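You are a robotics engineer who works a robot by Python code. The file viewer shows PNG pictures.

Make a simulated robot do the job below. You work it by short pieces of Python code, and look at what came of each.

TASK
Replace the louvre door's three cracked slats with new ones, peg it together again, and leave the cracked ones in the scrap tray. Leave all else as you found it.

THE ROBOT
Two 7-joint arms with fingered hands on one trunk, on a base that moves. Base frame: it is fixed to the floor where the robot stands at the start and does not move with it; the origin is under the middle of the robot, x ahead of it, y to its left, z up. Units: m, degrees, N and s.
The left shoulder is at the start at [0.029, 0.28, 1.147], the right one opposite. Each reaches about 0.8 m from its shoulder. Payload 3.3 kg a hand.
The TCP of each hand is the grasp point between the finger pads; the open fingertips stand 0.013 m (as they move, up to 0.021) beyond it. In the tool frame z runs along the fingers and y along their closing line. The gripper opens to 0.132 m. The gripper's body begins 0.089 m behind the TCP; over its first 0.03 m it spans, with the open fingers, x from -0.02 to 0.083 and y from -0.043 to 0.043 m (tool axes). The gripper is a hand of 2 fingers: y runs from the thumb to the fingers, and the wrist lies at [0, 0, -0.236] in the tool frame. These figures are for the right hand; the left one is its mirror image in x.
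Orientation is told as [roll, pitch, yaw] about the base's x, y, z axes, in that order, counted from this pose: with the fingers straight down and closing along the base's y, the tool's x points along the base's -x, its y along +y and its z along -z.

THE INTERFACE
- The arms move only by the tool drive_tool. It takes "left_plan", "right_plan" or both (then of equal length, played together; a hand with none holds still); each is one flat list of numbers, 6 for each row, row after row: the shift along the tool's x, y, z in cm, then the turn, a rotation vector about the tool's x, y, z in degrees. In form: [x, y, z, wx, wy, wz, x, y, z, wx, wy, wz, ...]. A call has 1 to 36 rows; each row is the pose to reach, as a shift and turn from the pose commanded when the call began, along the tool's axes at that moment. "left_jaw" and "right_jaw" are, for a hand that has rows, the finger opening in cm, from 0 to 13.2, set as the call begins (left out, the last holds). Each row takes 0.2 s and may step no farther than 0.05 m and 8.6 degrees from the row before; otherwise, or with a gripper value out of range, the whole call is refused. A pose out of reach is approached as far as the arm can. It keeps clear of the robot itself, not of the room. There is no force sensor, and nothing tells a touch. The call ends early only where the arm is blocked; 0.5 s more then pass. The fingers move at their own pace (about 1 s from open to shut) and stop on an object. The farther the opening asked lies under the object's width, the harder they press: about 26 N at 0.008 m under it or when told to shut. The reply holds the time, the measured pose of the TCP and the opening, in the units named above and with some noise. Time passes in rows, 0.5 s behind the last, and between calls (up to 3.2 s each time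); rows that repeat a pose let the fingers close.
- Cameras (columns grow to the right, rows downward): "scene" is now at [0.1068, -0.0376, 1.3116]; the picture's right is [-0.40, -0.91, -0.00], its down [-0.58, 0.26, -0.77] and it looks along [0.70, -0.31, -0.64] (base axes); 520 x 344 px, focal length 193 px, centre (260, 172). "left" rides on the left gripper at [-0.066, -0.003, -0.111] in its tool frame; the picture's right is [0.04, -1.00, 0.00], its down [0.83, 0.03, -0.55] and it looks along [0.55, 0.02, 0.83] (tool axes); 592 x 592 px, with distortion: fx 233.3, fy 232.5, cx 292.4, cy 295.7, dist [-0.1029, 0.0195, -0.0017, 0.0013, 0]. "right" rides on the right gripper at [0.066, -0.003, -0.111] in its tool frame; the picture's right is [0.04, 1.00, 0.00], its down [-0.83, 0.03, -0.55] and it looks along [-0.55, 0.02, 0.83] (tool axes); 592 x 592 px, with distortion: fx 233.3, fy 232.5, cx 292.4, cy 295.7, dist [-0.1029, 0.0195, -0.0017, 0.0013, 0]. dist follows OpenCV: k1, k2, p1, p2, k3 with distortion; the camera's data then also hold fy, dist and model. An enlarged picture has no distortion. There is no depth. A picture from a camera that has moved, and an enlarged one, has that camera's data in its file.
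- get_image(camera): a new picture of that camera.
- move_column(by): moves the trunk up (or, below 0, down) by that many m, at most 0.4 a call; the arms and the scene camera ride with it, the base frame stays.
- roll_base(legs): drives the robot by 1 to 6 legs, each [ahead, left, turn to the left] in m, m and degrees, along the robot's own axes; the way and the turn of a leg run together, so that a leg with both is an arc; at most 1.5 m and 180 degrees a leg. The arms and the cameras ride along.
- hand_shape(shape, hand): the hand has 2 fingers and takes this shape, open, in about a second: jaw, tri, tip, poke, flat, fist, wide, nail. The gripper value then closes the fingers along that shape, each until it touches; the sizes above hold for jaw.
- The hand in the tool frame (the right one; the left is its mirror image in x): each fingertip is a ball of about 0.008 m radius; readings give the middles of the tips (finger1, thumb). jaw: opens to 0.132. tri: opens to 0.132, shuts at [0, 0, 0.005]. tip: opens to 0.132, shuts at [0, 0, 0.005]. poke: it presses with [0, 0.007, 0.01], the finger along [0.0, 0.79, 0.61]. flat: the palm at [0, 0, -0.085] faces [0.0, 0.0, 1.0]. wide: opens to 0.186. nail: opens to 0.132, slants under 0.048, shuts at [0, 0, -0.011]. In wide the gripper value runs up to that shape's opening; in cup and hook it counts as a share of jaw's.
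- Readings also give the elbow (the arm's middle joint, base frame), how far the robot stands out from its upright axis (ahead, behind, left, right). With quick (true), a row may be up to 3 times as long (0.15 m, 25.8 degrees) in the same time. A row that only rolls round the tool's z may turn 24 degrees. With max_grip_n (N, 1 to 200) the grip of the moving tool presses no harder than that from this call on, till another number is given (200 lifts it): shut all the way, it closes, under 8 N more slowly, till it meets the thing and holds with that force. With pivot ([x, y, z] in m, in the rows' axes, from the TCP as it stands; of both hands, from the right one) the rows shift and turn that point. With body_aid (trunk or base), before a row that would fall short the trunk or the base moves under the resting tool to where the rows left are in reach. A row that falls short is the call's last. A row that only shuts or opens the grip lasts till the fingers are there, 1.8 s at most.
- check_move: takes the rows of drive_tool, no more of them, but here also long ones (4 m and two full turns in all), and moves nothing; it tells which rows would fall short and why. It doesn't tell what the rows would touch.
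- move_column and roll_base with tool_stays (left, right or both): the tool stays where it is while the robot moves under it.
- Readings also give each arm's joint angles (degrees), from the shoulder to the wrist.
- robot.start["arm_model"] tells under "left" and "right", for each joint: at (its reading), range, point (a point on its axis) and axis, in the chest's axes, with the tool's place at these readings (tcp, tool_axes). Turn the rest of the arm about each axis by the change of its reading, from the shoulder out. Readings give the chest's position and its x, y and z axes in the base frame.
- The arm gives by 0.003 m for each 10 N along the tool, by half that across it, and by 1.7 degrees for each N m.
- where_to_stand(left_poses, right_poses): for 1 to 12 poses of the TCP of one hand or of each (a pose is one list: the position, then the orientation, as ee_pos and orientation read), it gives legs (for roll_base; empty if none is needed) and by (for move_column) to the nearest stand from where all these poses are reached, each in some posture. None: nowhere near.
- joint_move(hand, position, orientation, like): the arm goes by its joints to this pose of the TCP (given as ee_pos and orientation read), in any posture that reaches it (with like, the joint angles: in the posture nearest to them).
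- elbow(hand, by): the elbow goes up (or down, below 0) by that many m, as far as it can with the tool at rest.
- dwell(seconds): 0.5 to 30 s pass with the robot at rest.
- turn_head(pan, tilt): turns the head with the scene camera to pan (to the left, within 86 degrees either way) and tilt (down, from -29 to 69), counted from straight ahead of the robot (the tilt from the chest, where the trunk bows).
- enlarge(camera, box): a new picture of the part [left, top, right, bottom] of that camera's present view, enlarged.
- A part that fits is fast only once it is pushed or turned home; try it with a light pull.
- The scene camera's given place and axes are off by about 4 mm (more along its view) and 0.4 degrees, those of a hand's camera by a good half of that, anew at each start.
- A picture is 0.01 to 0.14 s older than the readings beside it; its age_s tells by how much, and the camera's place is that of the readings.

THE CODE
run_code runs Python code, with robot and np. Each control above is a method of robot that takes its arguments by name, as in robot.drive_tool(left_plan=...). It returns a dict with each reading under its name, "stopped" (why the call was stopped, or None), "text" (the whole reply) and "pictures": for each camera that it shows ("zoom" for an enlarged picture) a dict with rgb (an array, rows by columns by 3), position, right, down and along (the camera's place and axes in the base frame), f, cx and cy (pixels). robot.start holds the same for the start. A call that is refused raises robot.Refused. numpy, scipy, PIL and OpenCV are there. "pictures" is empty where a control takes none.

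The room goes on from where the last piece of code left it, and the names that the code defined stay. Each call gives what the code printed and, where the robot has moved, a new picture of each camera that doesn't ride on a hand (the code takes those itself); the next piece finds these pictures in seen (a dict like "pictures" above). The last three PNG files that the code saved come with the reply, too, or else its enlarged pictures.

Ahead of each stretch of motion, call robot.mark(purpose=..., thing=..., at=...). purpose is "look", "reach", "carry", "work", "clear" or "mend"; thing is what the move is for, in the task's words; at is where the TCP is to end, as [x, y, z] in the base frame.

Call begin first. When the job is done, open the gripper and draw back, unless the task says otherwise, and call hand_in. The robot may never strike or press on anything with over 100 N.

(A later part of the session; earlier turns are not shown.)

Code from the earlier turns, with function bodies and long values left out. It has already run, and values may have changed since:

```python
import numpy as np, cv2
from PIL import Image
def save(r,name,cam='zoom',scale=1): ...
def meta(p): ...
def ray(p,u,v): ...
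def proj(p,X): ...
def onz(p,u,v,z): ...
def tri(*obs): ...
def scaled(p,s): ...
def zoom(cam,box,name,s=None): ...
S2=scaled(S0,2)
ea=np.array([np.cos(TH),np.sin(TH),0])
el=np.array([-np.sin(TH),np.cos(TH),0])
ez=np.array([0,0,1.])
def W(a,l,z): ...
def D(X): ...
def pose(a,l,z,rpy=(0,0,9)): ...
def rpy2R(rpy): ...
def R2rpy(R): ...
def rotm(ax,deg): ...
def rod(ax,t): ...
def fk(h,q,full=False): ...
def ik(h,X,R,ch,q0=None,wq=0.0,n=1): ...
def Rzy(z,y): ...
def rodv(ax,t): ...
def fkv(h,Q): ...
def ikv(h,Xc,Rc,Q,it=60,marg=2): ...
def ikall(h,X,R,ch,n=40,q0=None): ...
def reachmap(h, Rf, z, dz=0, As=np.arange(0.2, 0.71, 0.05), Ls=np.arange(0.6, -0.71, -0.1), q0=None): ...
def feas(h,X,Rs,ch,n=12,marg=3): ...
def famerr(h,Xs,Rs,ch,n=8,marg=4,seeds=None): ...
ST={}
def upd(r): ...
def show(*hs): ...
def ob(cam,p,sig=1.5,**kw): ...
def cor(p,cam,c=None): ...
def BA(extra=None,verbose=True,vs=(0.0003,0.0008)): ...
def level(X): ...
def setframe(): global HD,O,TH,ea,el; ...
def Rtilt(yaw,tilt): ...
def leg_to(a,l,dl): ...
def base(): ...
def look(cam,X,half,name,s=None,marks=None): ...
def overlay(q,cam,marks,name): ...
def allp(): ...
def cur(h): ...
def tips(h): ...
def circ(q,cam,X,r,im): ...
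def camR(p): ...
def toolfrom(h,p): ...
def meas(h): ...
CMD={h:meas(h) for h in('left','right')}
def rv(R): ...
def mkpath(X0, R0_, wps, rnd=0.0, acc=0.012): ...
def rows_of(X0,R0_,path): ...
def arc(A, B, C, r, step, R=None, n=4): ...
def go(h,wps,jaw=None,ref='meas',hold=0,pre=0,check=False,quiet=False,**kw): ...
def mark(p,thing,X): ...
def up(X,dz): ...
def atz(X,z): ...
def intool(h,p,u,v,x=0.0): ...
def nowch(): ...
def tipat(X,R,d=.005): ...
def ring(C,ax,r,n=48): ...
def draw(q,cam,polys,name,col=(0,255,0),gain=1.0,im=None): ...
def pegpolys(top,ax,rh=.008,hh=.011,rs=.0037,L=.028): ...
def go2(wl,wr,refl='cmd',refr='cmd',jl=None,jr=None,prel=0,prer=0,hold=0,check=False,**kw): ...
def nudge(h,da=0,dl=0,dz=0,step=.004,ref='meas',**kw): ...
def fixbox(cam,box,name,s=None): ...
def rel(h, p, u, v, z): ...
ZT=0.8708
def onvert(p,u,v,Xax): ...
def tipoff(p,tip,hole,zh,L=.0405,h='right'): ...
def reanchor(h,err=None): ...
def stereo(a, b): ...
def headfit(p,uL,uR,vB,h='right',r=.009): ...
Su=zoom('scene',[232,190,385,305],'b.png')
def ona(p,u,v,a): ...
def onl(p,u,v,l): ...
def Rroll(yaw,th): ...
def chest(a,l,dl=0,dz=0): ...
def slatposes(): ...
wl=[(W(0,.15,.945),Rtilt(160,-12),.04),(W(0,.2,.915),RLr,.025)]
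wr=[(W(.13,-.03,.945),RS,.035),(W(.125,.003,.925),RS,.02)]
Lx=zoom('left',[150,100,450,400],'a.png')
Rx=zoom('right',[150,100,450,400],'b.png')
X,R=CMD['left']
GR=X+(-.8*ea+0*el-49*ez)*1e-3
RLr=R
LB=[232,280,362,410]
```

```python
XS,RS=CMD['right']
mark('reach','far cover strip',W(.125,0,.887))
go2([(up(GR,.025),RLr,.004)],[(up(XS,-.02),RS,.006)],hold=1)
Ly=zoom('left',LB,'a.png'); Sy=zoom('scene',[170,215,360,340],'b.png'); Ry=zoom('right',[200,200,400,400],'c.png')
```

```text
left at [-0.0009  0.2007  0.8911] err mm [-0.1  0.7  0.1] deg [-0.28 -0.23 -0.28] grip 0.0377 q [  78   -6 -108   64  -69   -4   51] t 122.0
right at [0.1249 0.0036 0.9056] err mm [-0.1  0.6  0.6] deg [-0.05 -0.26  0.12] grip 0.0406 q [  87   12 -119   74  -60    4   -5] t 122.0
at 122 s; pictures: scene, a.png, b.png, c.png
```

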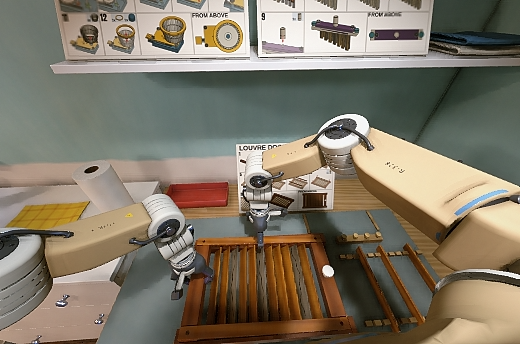

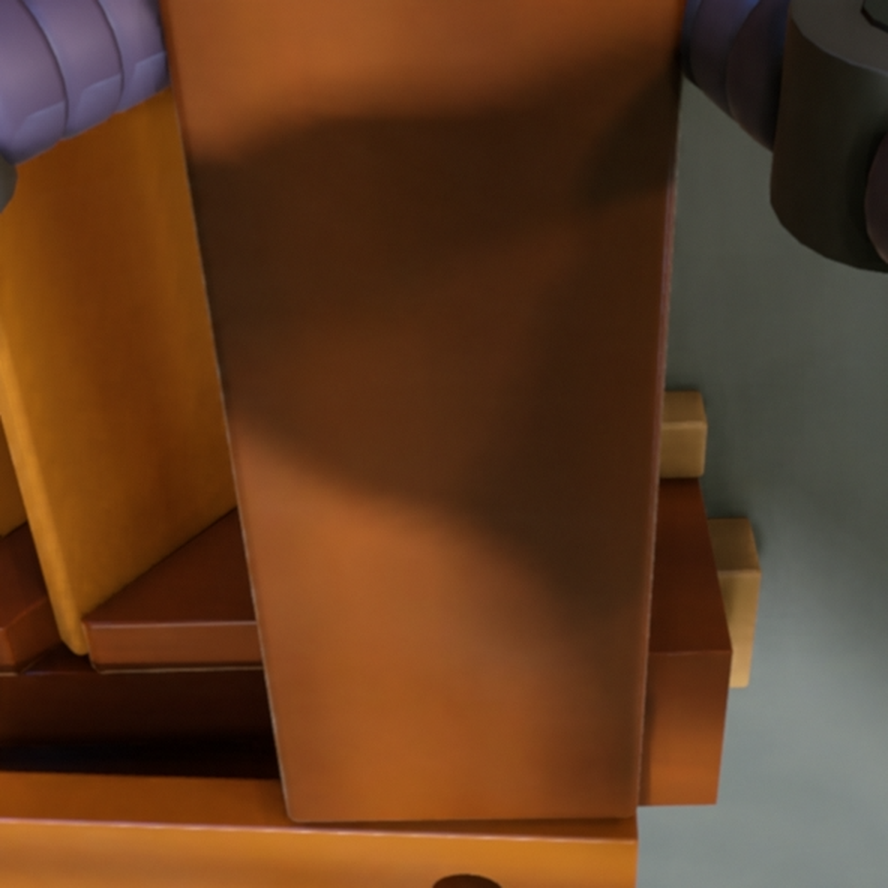

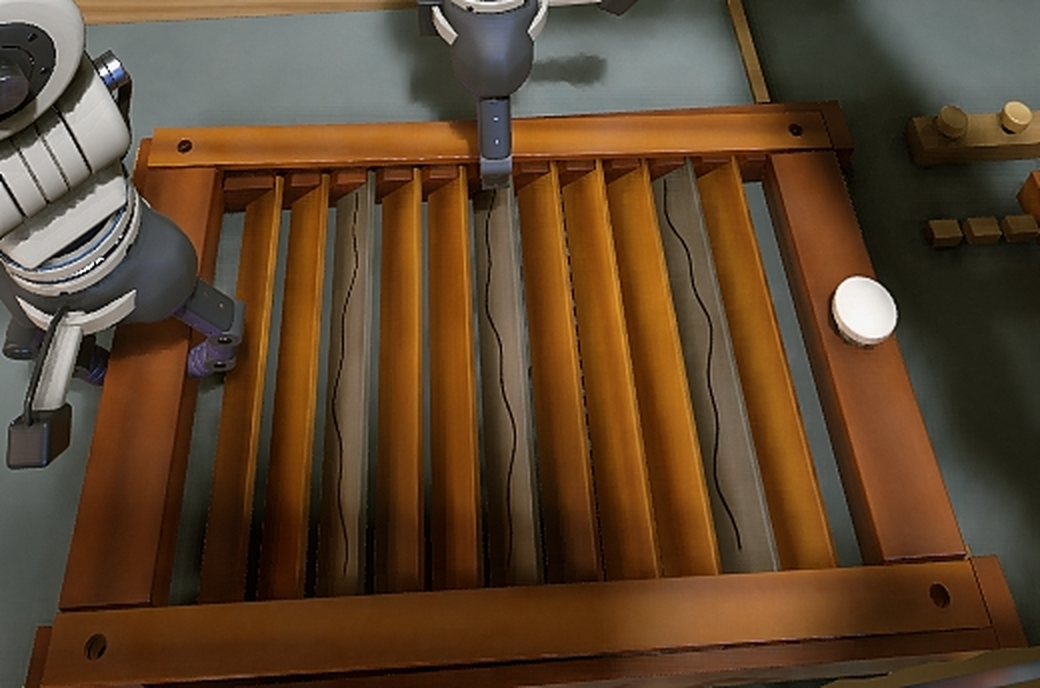

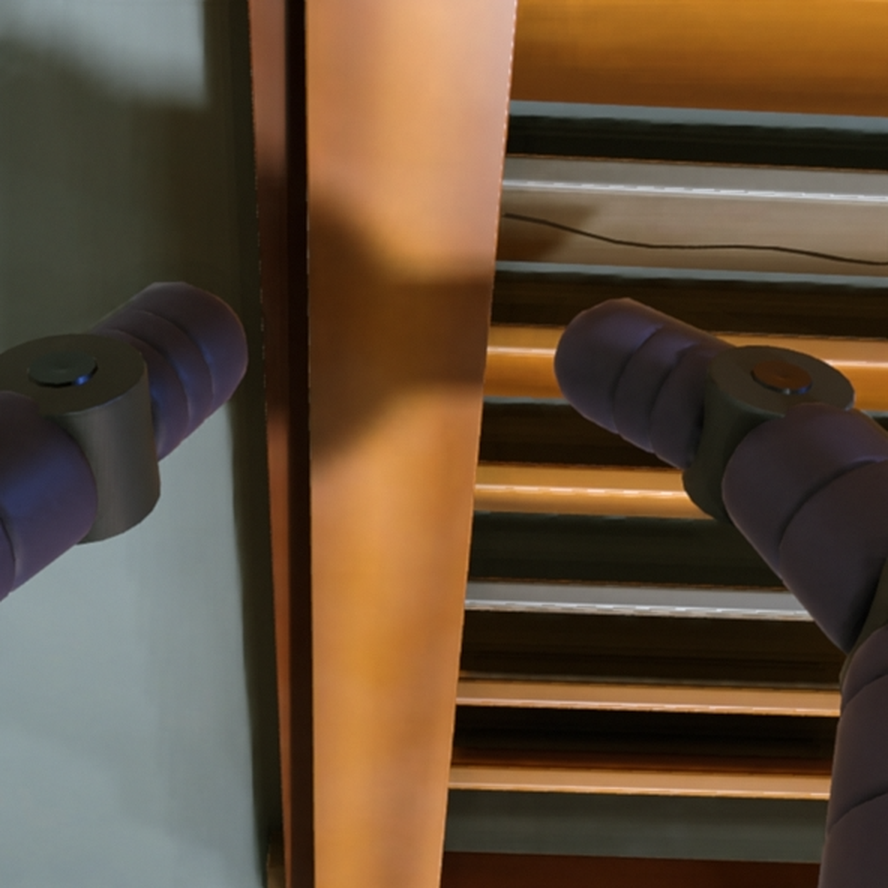

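```python
eo=rel('right',Ry,308,250,.8842); ei=rel('right',Ry,497,258,.8842); s6=rel('right',Ry,600,186,.863); print(eo,ei,s6)
X,R=CMD['right']; dl=s6[1]+6.3   # slat 6's top edge lies at l=-6.3
GS=X+((eo[0]+ei[0])/2*ea+dl*el)*1e-3; GS[2]=X[2]-.0202; RSt=rotm(ea,3.5)@R; print(D(GS),dl)
go('right',[(up(GS,.006),RSt,.008),(GS,RSt,.004)],ref='cmd',jaw=3.7)
Ry=zoom('right',[200,200,400,400],'c.png')
go('right',[],jaw=0,ref='cmd',hold=1,max_grip_n=18); print(ST['right_fingertips'])
Ry=zoom('right',[200,200,400,400],'a.png'); Ly=look('left',W(.125,0,.88),50,'b.png')
```

```text
[ 13.5041  -6.4876 -21.3909] [-13.1092  -6.4822 -21.3909] [-30.5236  -9.9765 -42.5909]
[ 0.1252 -0.0007  0.8848] -3.676462378805959
right at [0.1236 0.0006 0.8833] err mm [-1.6  1.2 -1.5] deg [-0.11 -0.19 -0.16] grip 0.036 q [  84   15 -119   75  -55    1   -7] t 123.6
right at [ 0.1255 -0.0007  0.8833] err mm [ 0.3 -0.  -1.5] deg [-0.05 -0.38 -0.19] grip 0.0216 q [  84   15 -119   75  -55    1   -7] t 124.9
[[0.0009, 0.0165, 0.0049], [-0.0001, -0.0183, 0.0049]]
at 125 s; pictures: scene, c.png, a.png, b.png
```

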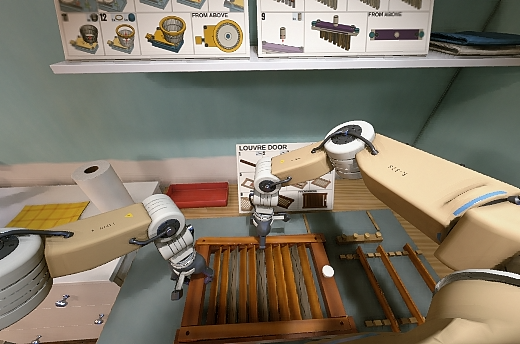

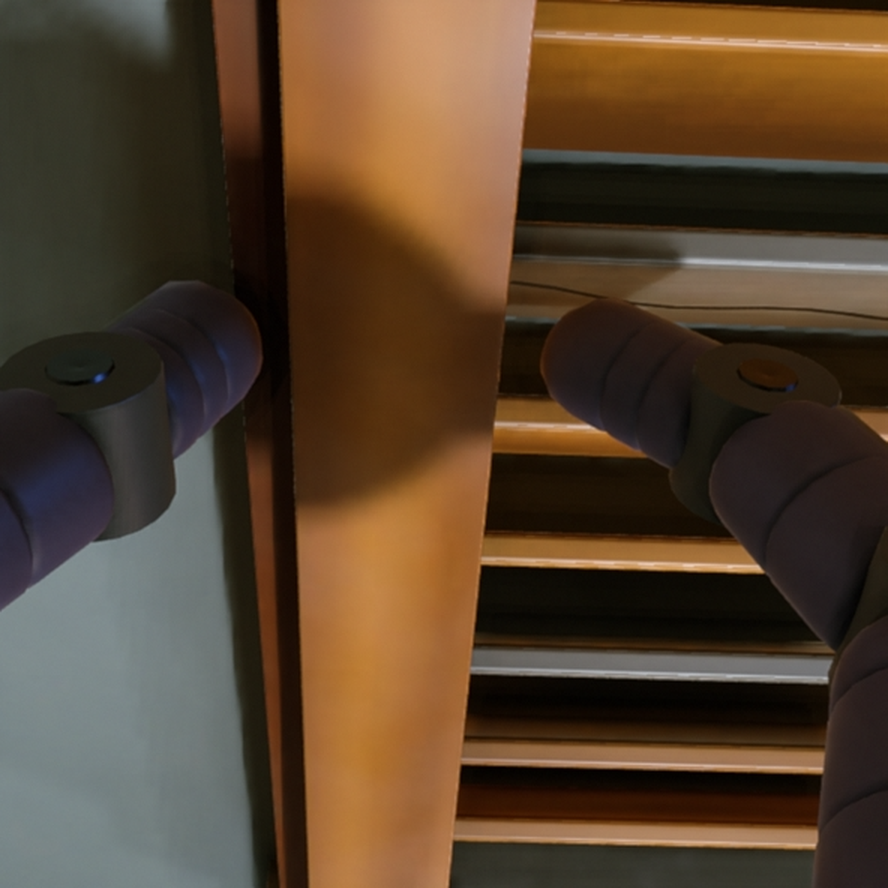

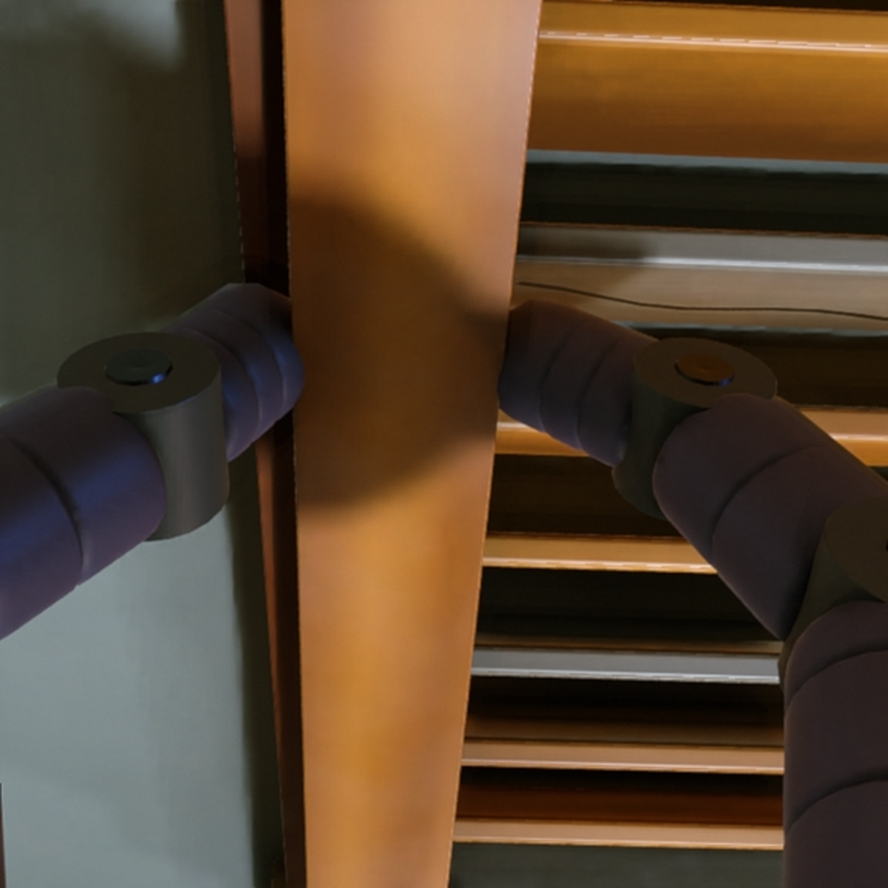

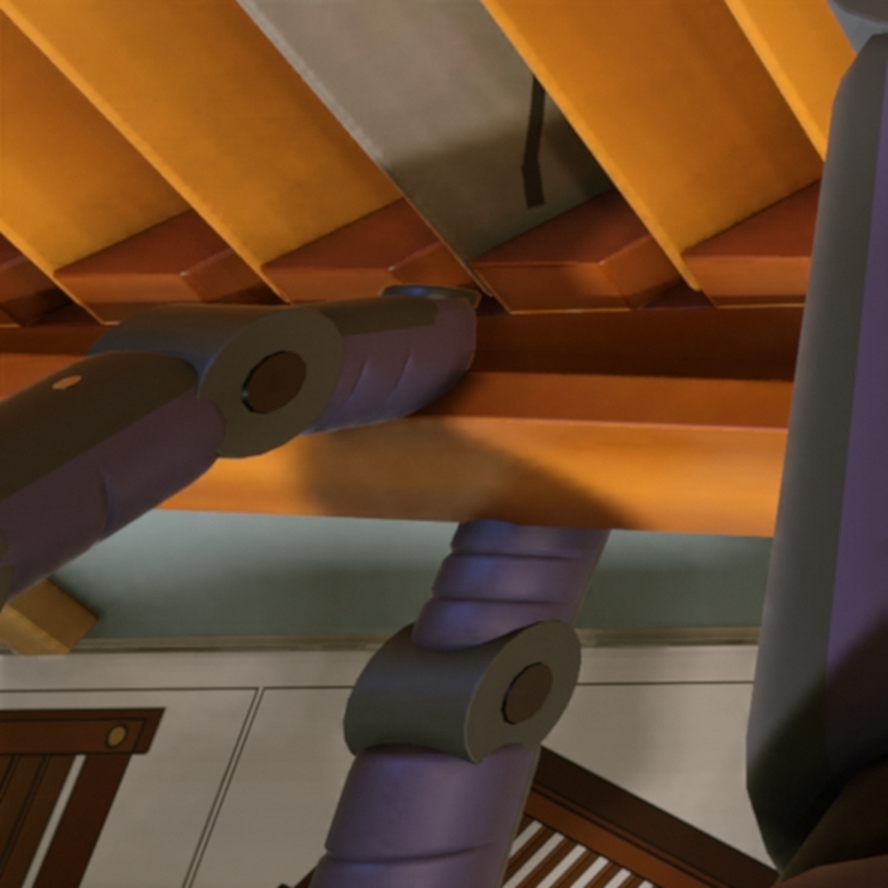

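```python
pl=cor(Ly,'left')
for n,u,v,a in [('inner top',700,425,.1122),('inner top',400,416,.1122),('inner bottom',700,377,.1122),('outer top',700,532,.1387),('outer top',400,518,.1387),('tooth top',540,263,.1115),('finger centre',418,352,.107),('nail',440,290,.107)]:
    print(n,ona(pl,u,v,a)*1e3)
print(intool('right',Ry,255,340),intool('right',Ry,552,355))
Rz_=zoom('right',[250,245,340,320],'a.png'); im=np.clip(Rz_['rgb']*2.2,0,255).astype(np.uint8); Image.fromarray(im).save('a.png')
```

```text
inner top [112.2     44.296  889.4806]
inner top [112.2      3.6238 887.2944]
inner bottom [112.2     39.981  882.7276]
outer top [138.7     31.1313 888.3523]
outer top [138.7    -13.1887 885.5062]
tooth top [111.5      6.0806 864.8773]
finger centre [107.       4.5243 881.6927]
nail [107.       0.1075 872.3157]
[  0.     -19.2213   6.7473] [ 0.     19.8822  5.5953]
at 125 s; pictures: a.png
```

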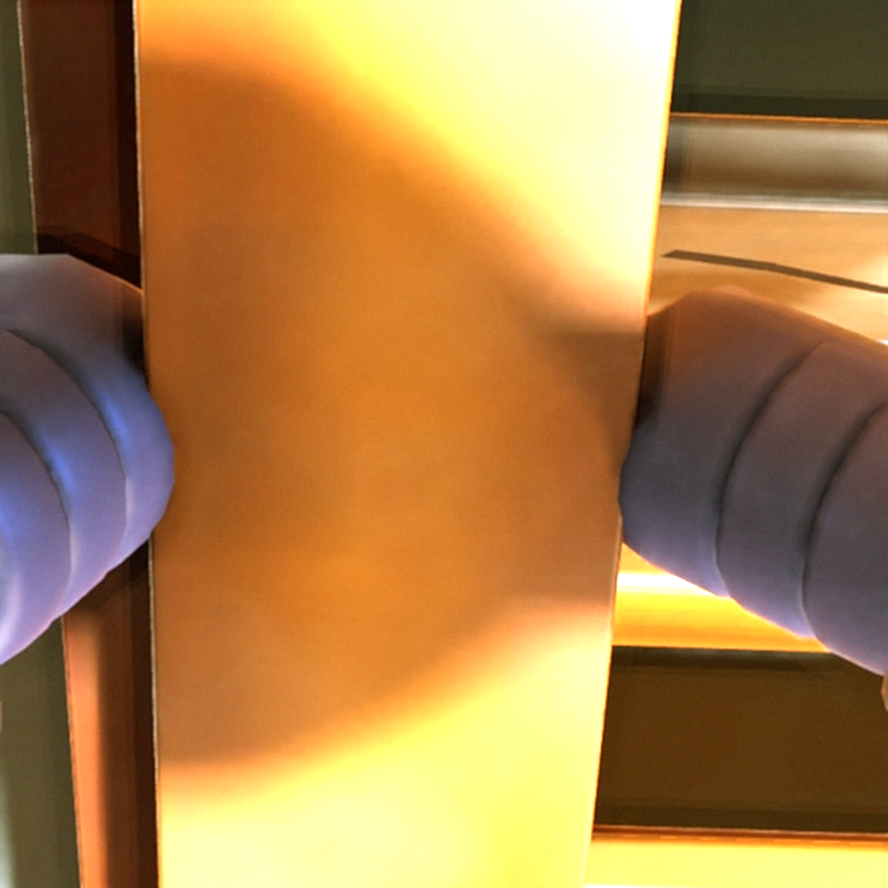

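```python
mark('carry','far cover strip to the battens',W(.243,-.335,.852))
go('right',[(up(GS,.012),RSt,.004),(up(GS,.045),RS,.01)],ref='cmd',hold=1); print(ST['right_fingertips'])
Ry=zoom('right',[200,200,400,400],'a.png'); Ly=look('left',W(.125,0.0,.92),90,'b.png'); Sy=zoom('scene',[170,215,360,340],'c.png')
```

```text
right at [ 0.1243 -0.0019  0.9313] err mm [-0.8 -1.2  1.5] deg [ 0.06 -0.04 -0.08] grip 0.0211 q [  90   14 -117   79  -63    4   -4] t 127.0
[[-0.0002, 0.0183, 0.0053], [-0.0001, -0.0183, 0.0049]]
at 127 s; pictures: scene, a.png, b.png, c.png
```

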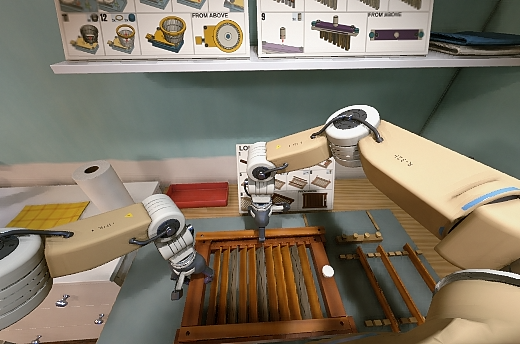

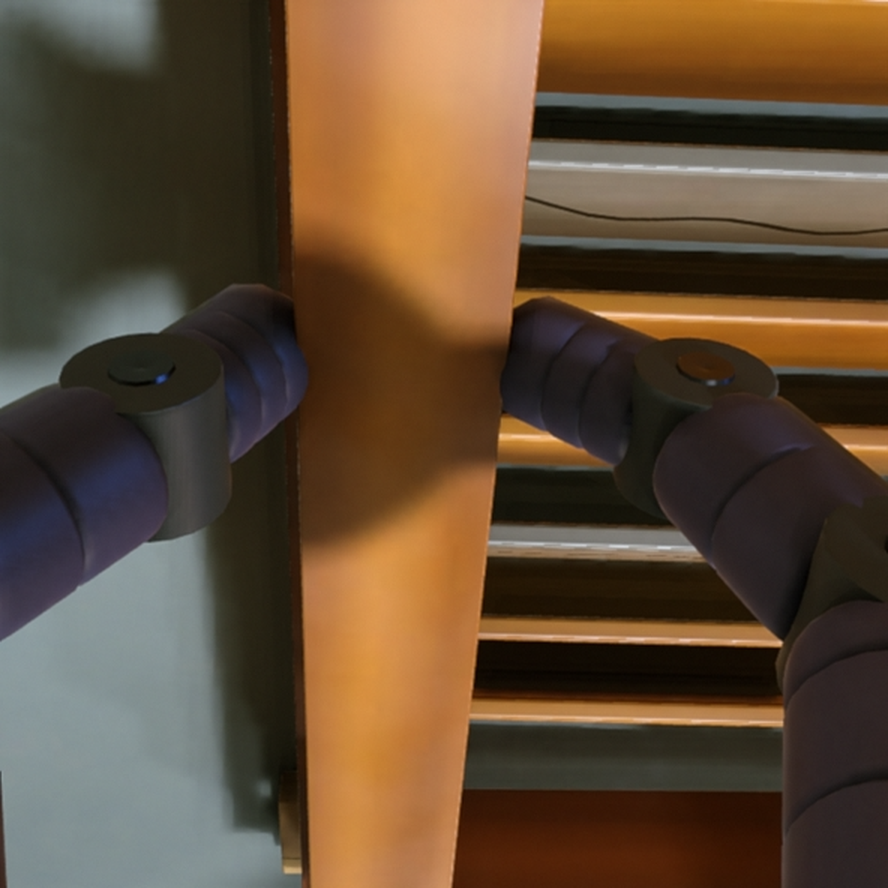

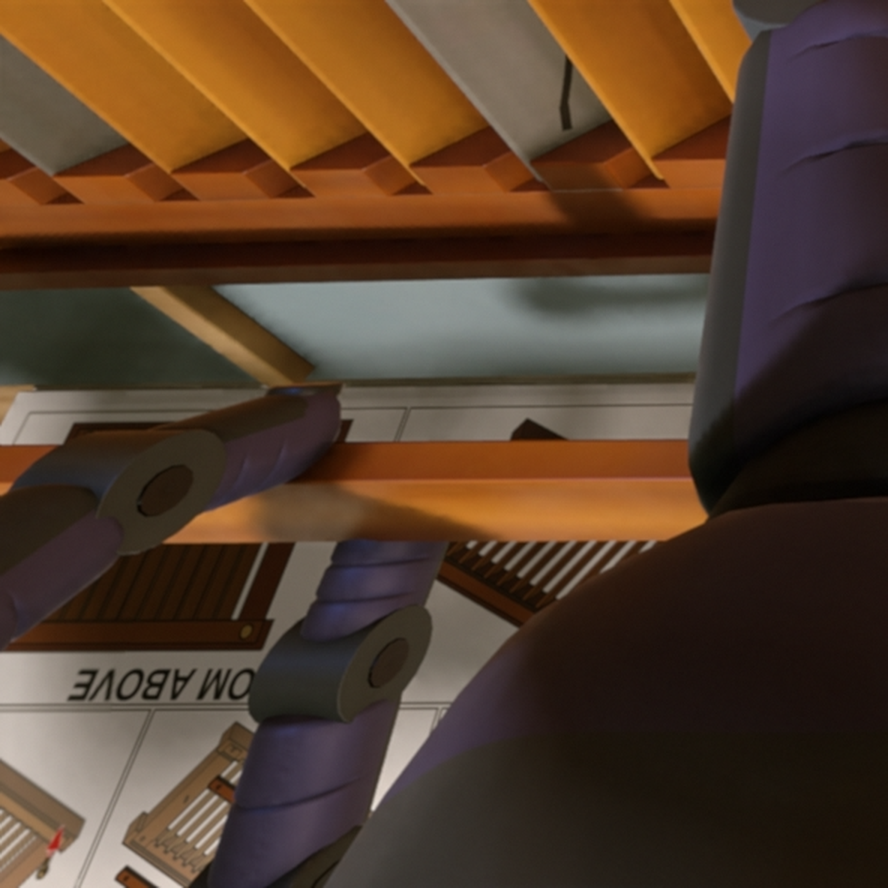

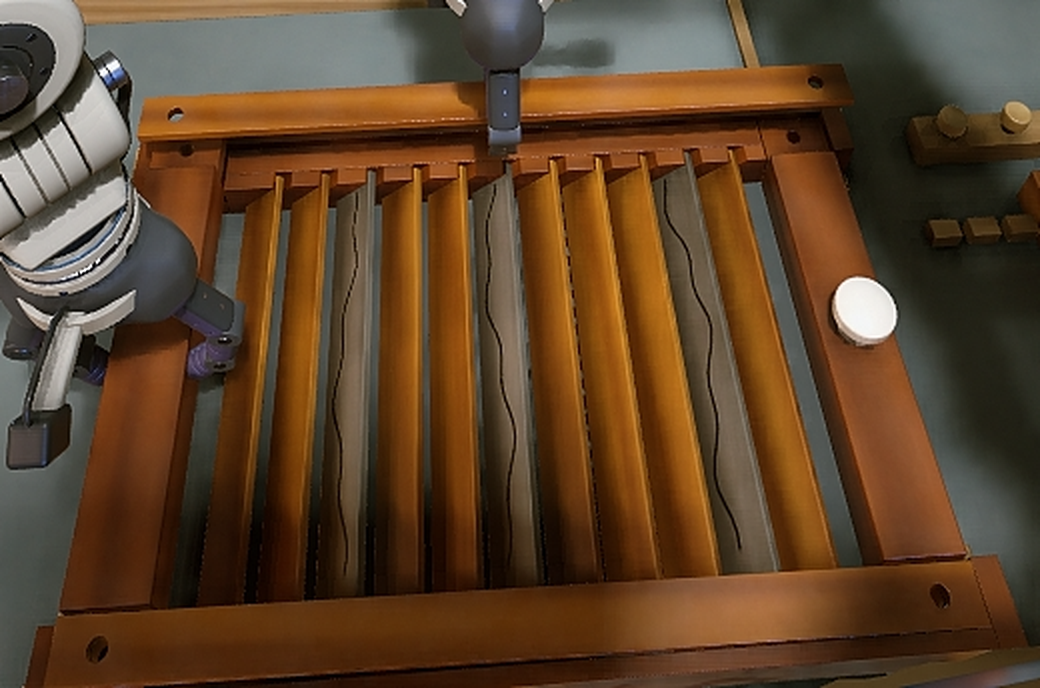

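```python
sc=robot.get_image(camera='scene')['pictures']['scene']
print('sheet top R',D(tri((cor(S2,'scene'),517,128),(cor(Su,'scene'),275,72))[0]) if False else '')
A0=CMD['right'][0]; PBs=W(.245,-.35,.8485); B=atz(PBs,.93); mid=W(.20,-.2,.93)
wr=arc(A0,mid,B,.08,.028,RS)+arc(mid,B,PBs,.04,.02,RS)+[(up(PBs,.012),RS,.012)]
go('right',wr,ref='cmd',check=True)
go('right',wr,ref='cmd',hold=1); print(ST['right_fingertips'],D(meas('left')[0]))
r=robot.get_image(camera='right'); Ry=scaled(r['pictures']['right'],1.5); Image.fromarray(Ry['rgb']).save('a.png'); Sy=zoom('scene',[280,185,430,285],'c.png'); Ly=zoom('left',LB,'b.png')
```

```text
sheet top R 
20 every row is in reach
right fingertips at the last pose, as now bent (base frame): [[0.985, -0.553, 0.855], [1.021, -0.548, 0.855]]
right at [ 0.2451 -0.3488  0.8605] err mm [0.1 1.2 0. ] deg [ 0.02 -0.04 -0.07] grip 0.0211 q [  75   41 -128   35  -48   29  -60] t 132.1
[[-0.0002, 0.0183, 0.0053], [-0.0001, -0.0187, 0.0035]] [-0.0011  0.2008  0.8913]
at 132 s; pictures: scene, a.png, c.png, b.png
```

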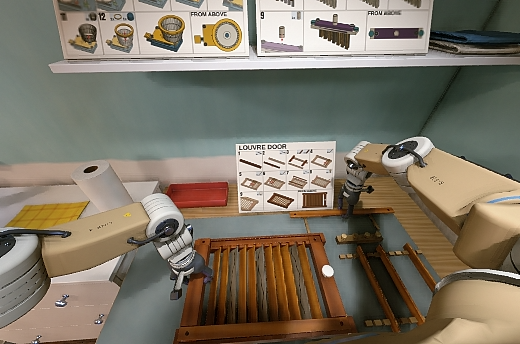

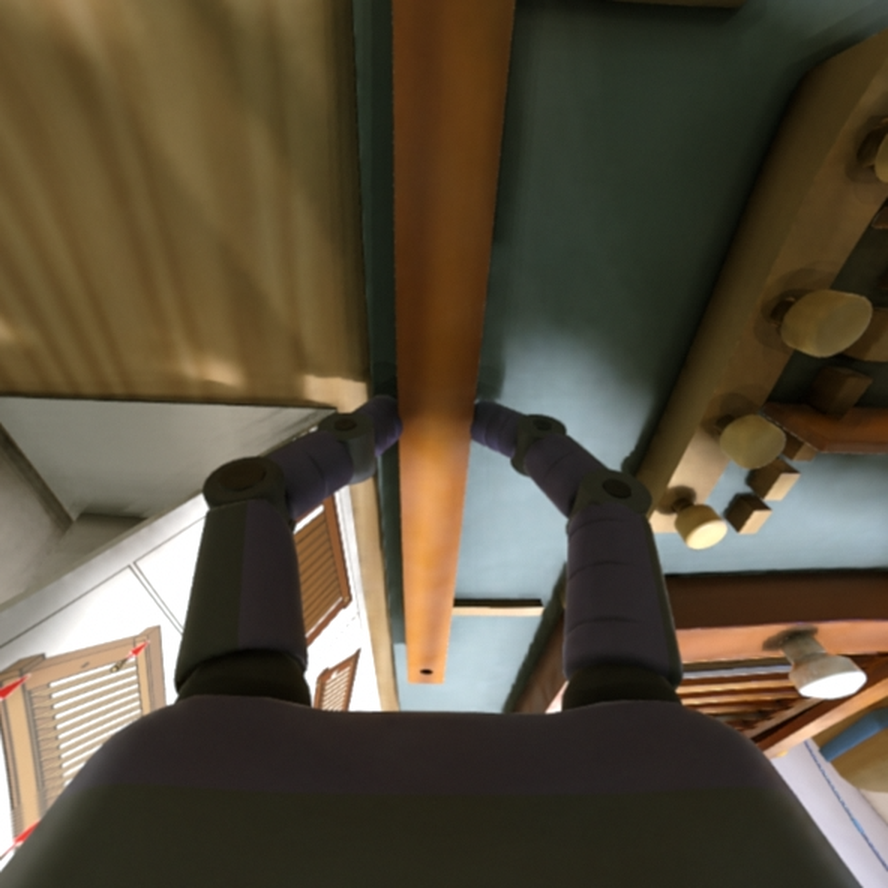

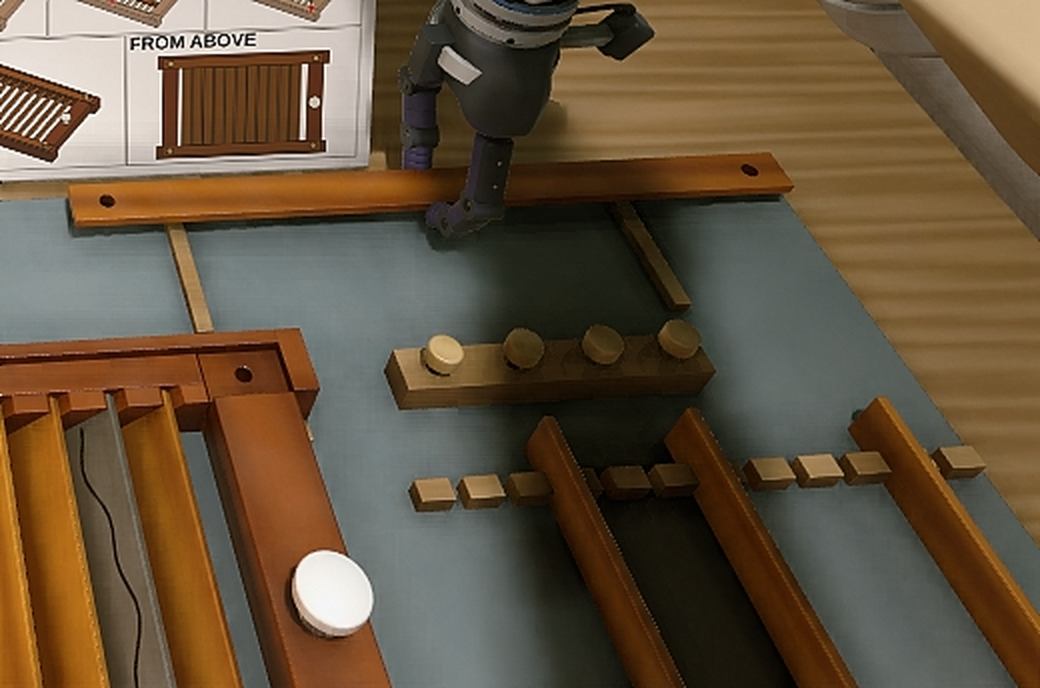

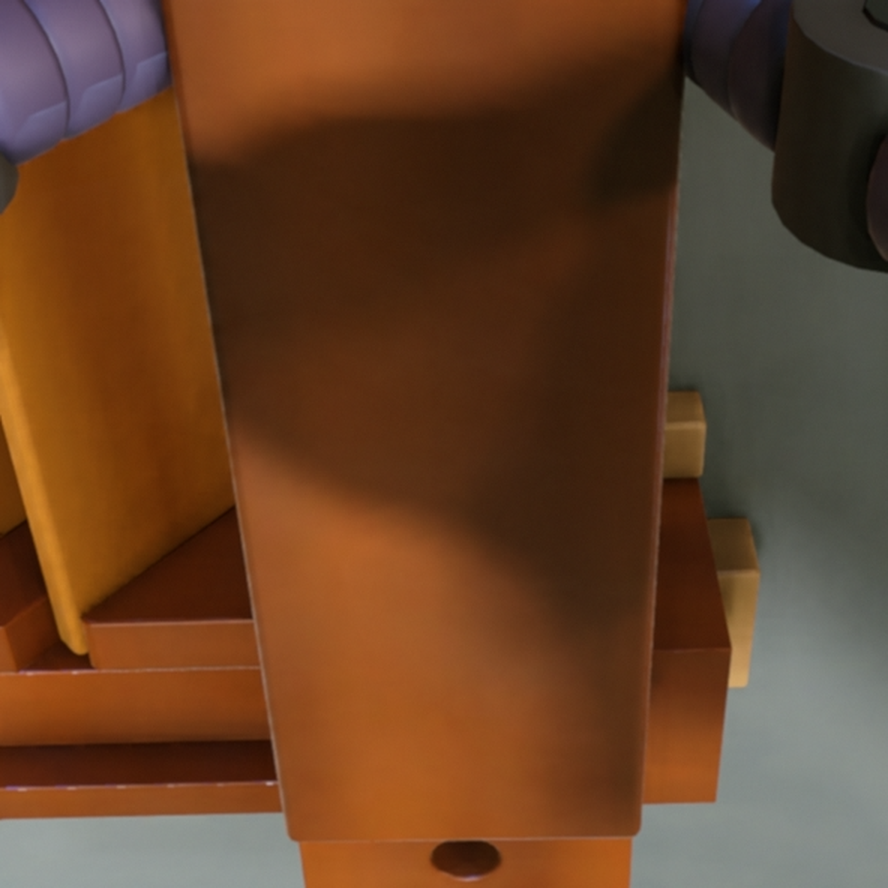

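```python
go('right',[(PBs,RS,.006)],ref='cmd'); print(ST['right_fingertips'])
Rb1=zoom('right',[200,200,400,400],'b.png')
mark('clear','far cover strip on the battens',up(PBs,.04))
go('right',[],jaw=3.7,ref='cmd',hold=1,max_grip_n=200)
Rb2=zoom('right',[200,200,400,400],'c.png')
GN=W(-.125,0,.905)
B=atz(PBs,.935); C=atz(GN,.935)
wr=arc(PBs,B,C,.035,.025,RS)+arc(B,C,GN,.025,.04,RS)+[(GN,RS,.012)]
mark('reach','near cover strip',W(-.125,0,.886))
go('right',wr,ref='cmd',hold=2)
Ry=zoom('right',[200,200,400,400],'a.png')
```

```text
right at [ 0.2468 -0.35    0.8478] err mm [ 1.8 -0.  -0.7] deg [ 0.06  0.01 -0.07] grip 0.0211 q [  71   37 -130   27  -45   34  -59] t 133.3
[[-0.0002, 0.0183, 0.0053], [-0.0001, -0.0187, 0.0035]]
right at [ 0.2468 -0.3498  0.8479] err mm [ 1.8  0.2 -0.6] deg [ 0.06  0.   -0.06] grip 0.0373 q [  71   37 -130   27  -45   34  -59] t 134.3
right at [-0.1266  0.0003  0.9035] err mm [-1.6  0.3 -1.5] deg [ 0.08  0.06 -0.06] grip 0.0373 q [  82   -4 -120  120  -68  -22   52] t 139.5
at 139 s; pictures: scene, b.png, c.png, a.png
```

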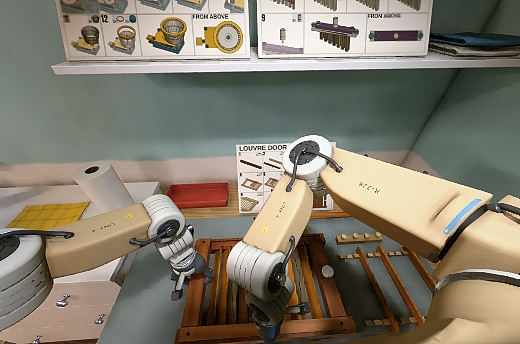

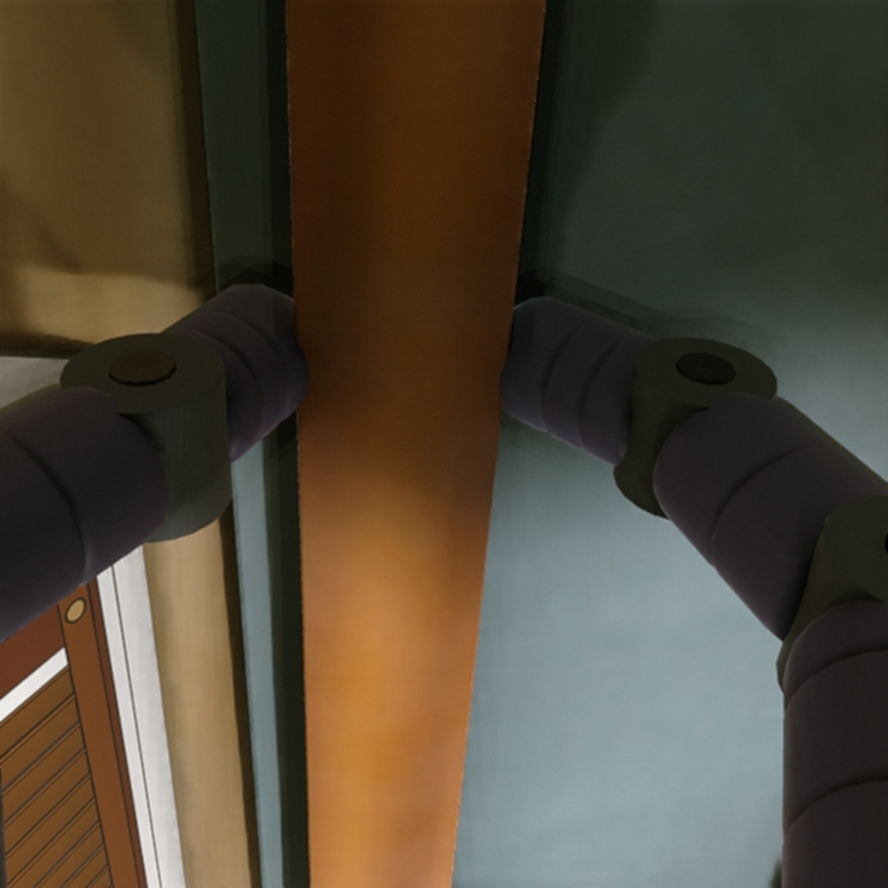

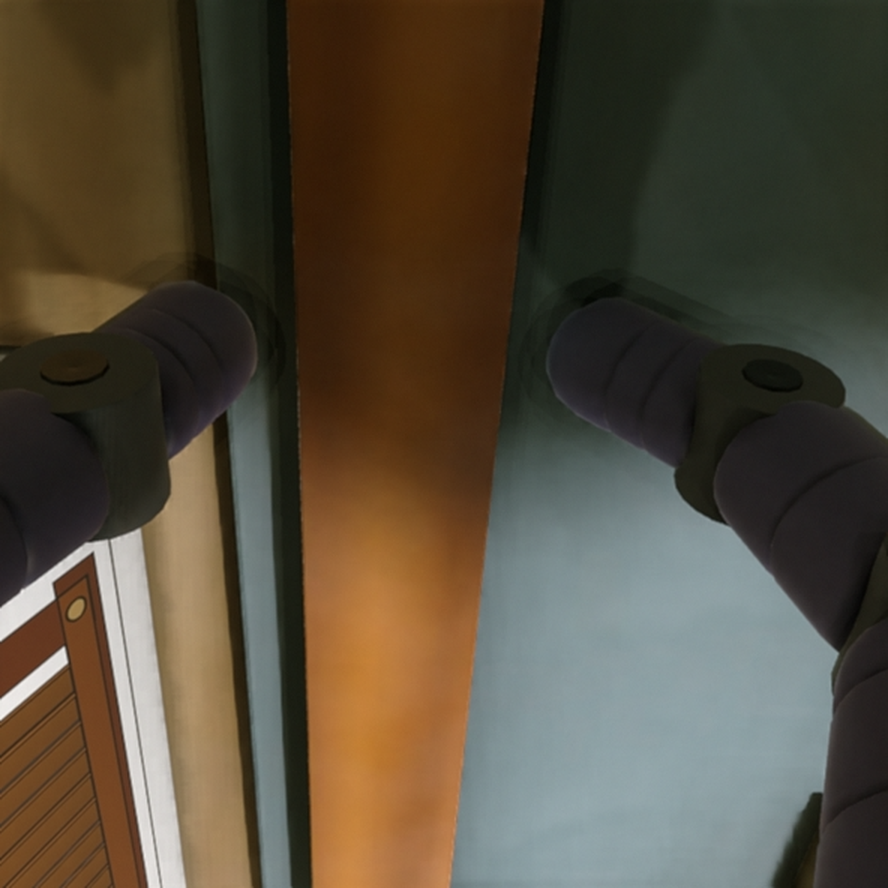

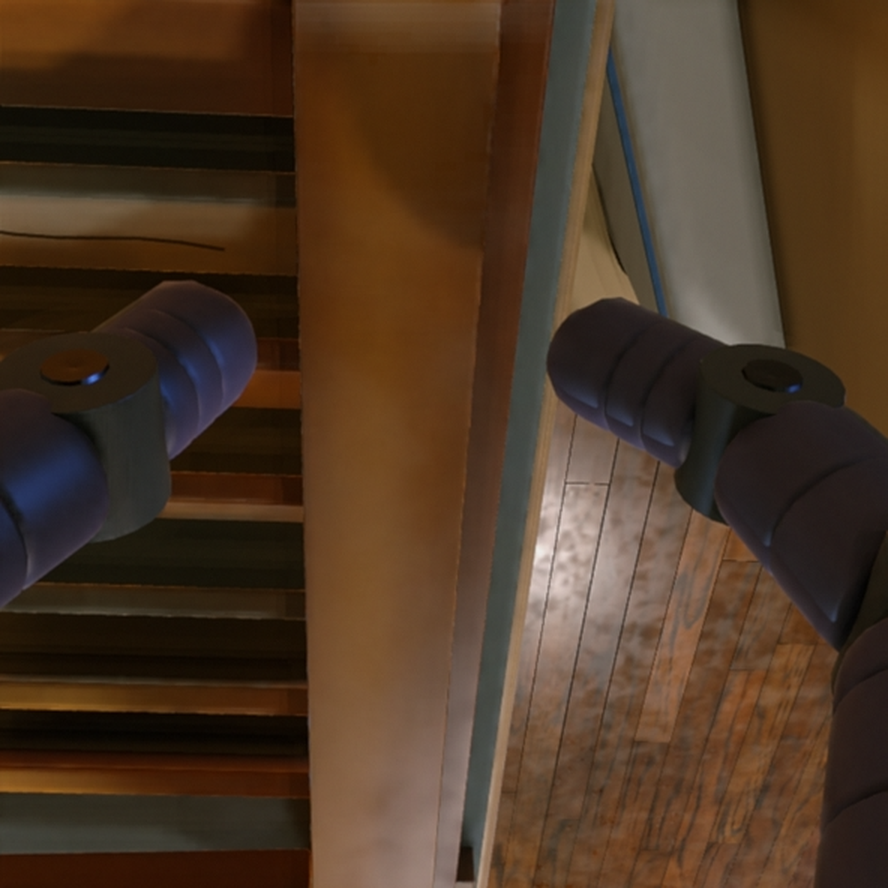

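```python
Ly=zoom('left',LB,'b.png'); Sy=zoom('scene',[165,230,290,344],'c.png')
def widthz(p,h,uvs1,uvs2,wd,zs=np.arange(.83,.95,.0002)):
    pc=cor(p,h); best=min(zs,key=lambda z:abs(abs(D(onz(pc,*uvs1,z))[0]-D(onz(pc,*uvs2,z))[0])-wd)); return best
def edge(img,v,u0,u1,hw=12):
    g=img[v-hw:v+hw+1,u0:u1].astype(float).mean(0); d=np.abs(np.diff(g,axis=0)).sum(1); i=d.argmax(); w=d[max(i-2,0):i+3]; return u0+.5+(np.arange(max(i-2,0),max(i-2,0)+len(w))*w).sum()/w.sum()
for p,nm in((Ry,'near'),(Rb2,'batten')):
  for v in (130,300,700):
    u1=edge(p['rgb'],v,280,325); u2=edge(p['rgb'],v,{130:483,300:470,700:440}[v],{130:505,300:492,700:460}[v]) if nm=='near' else edge(p['rgb'],v,450,560)
    z=widthz(p,'right',(u1,v),(u2,v),.0265); print(nm,v,round(u1,1),round(u2,1),round(z,4),D(onz(cor(p,'right'),(u1+u2)/2,v,z)))
```

```text
near 130 293.6 490.5 0.8782 [-0.1245 -0.0224  0.8782]
near 300 297.6 479.7 0.8812 [-0.1248  0.0016  0.8812]
near 700 307.7 447.9 0.8846 [-0.1252  0.0841  0.8846]
batten 130 289.4 530.3 0.847 [ 0.2469 -0.3802  0.847 ]
batten 300 294.7 512.3 0.8468 [ 0.2468 -0.3593  0.8468]
batten 700 281.2 468.7 0.8608 [ 0.2487 -0.3033  0.8608]
at 139 s; pictures: b.png, c.png
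```

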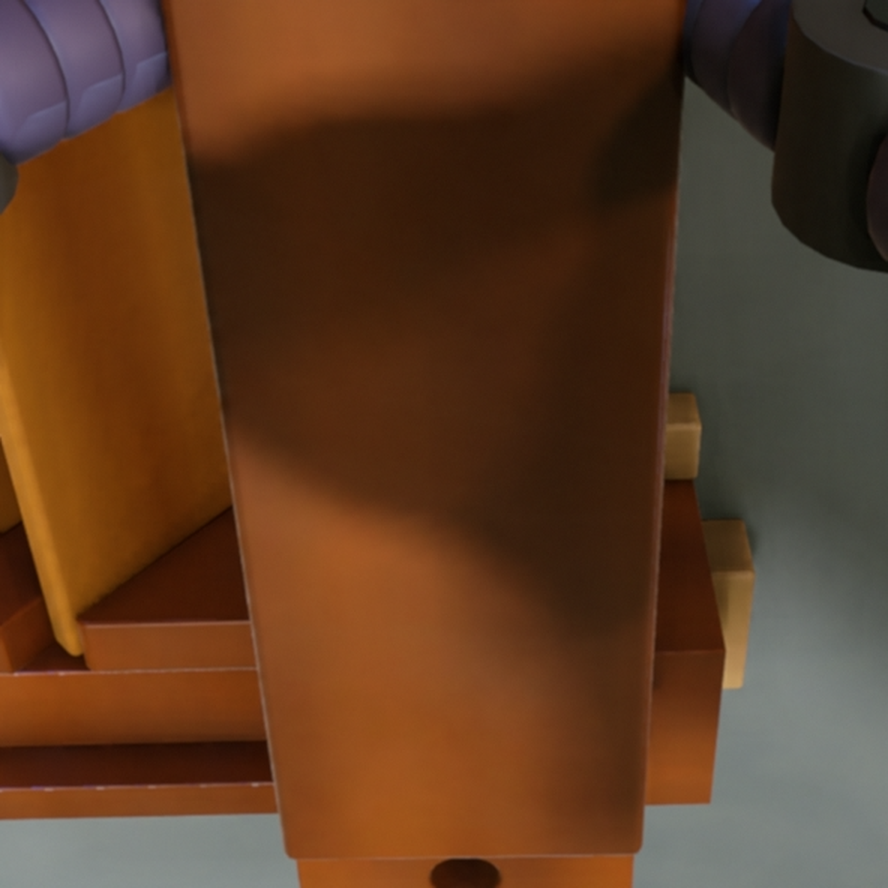

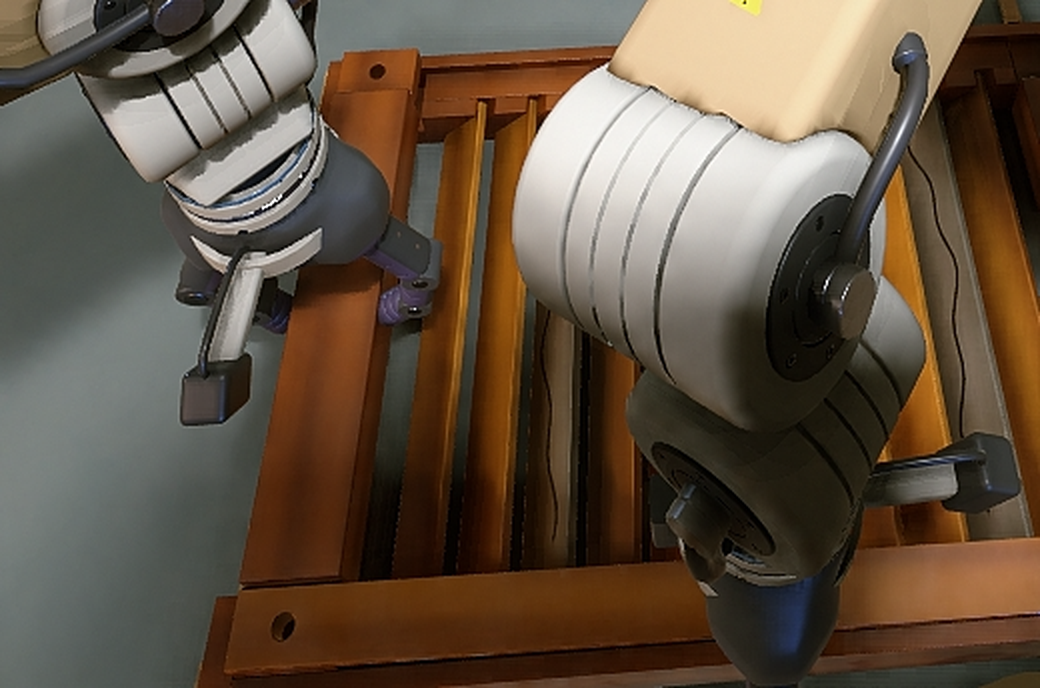

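```python
s6=rel('right',Ry,150,196,.863); ec=rel('right',Ry,388.6,300,.8812); print(s6,ec)
X,R=CMD['right']; GS2=X+(ec[0]*ea+(s6[1]+6.3)*el)*1e-3; GS2[2]=.8856; print(D(GS2))
RLr2=rotm(el,2.2)@RLr
go2([(up(GR,.0255),RLr2,.004,1.)],[(up(GS2,.006),RSt,.007),(GS2,RSt,.004)],prer=1)
Ly=zoom('left',LB,'b.png'); Ry=zoom('right',[200,200,400,400],'a.png')
for v in (130,300,700):
    u1=edge(Ry['rgb'],v,270,325); u2=edge(Ry['rgb'],v,{130:510,300:495,700:450}[v],{130:540,300:525,700:480}[v]); z=widthz(Ry,'right',(u1,v),(u2,v),.0265); print(v,round(u1,1),round(u2,1),round(z,4),D(onz(cor(Ry,'right'),(u1+u2)/2,v,z)))
```

```text
[ 39.538   -6.0335 -40.5056] [  1.8363   1.3039 -22.3056]
[-0.1232  0.0003  0.8856]
left at [-0.0007  0.1999  0.8913] err mm [ 0.1 -0.1 -0.2] deg [-0.15 -0.1  -0.27] grip 0.0377 q [  77   -9 -109   58  -70   -1   48] t 140.9
right at [-0.1233  0.0015  0.8854] err mm [-0.1  1.2 -0.2] deg [-0.09  0.07 -0.03] grip 0.0373 q [  79    0 -122  119  -64  -28   46] t 140.9
130 299.5 538.0 0.8816 [-0.1242 -0.0284  0.8816]
300 303.3 519.6 0.8832 [-0.1243 -0.0077  0.8832]
700 312.6 476.1 0.8882 [-0.1245  0.0639  0.8882]
at 141 s; pictures: scene, b.png, a.png
```

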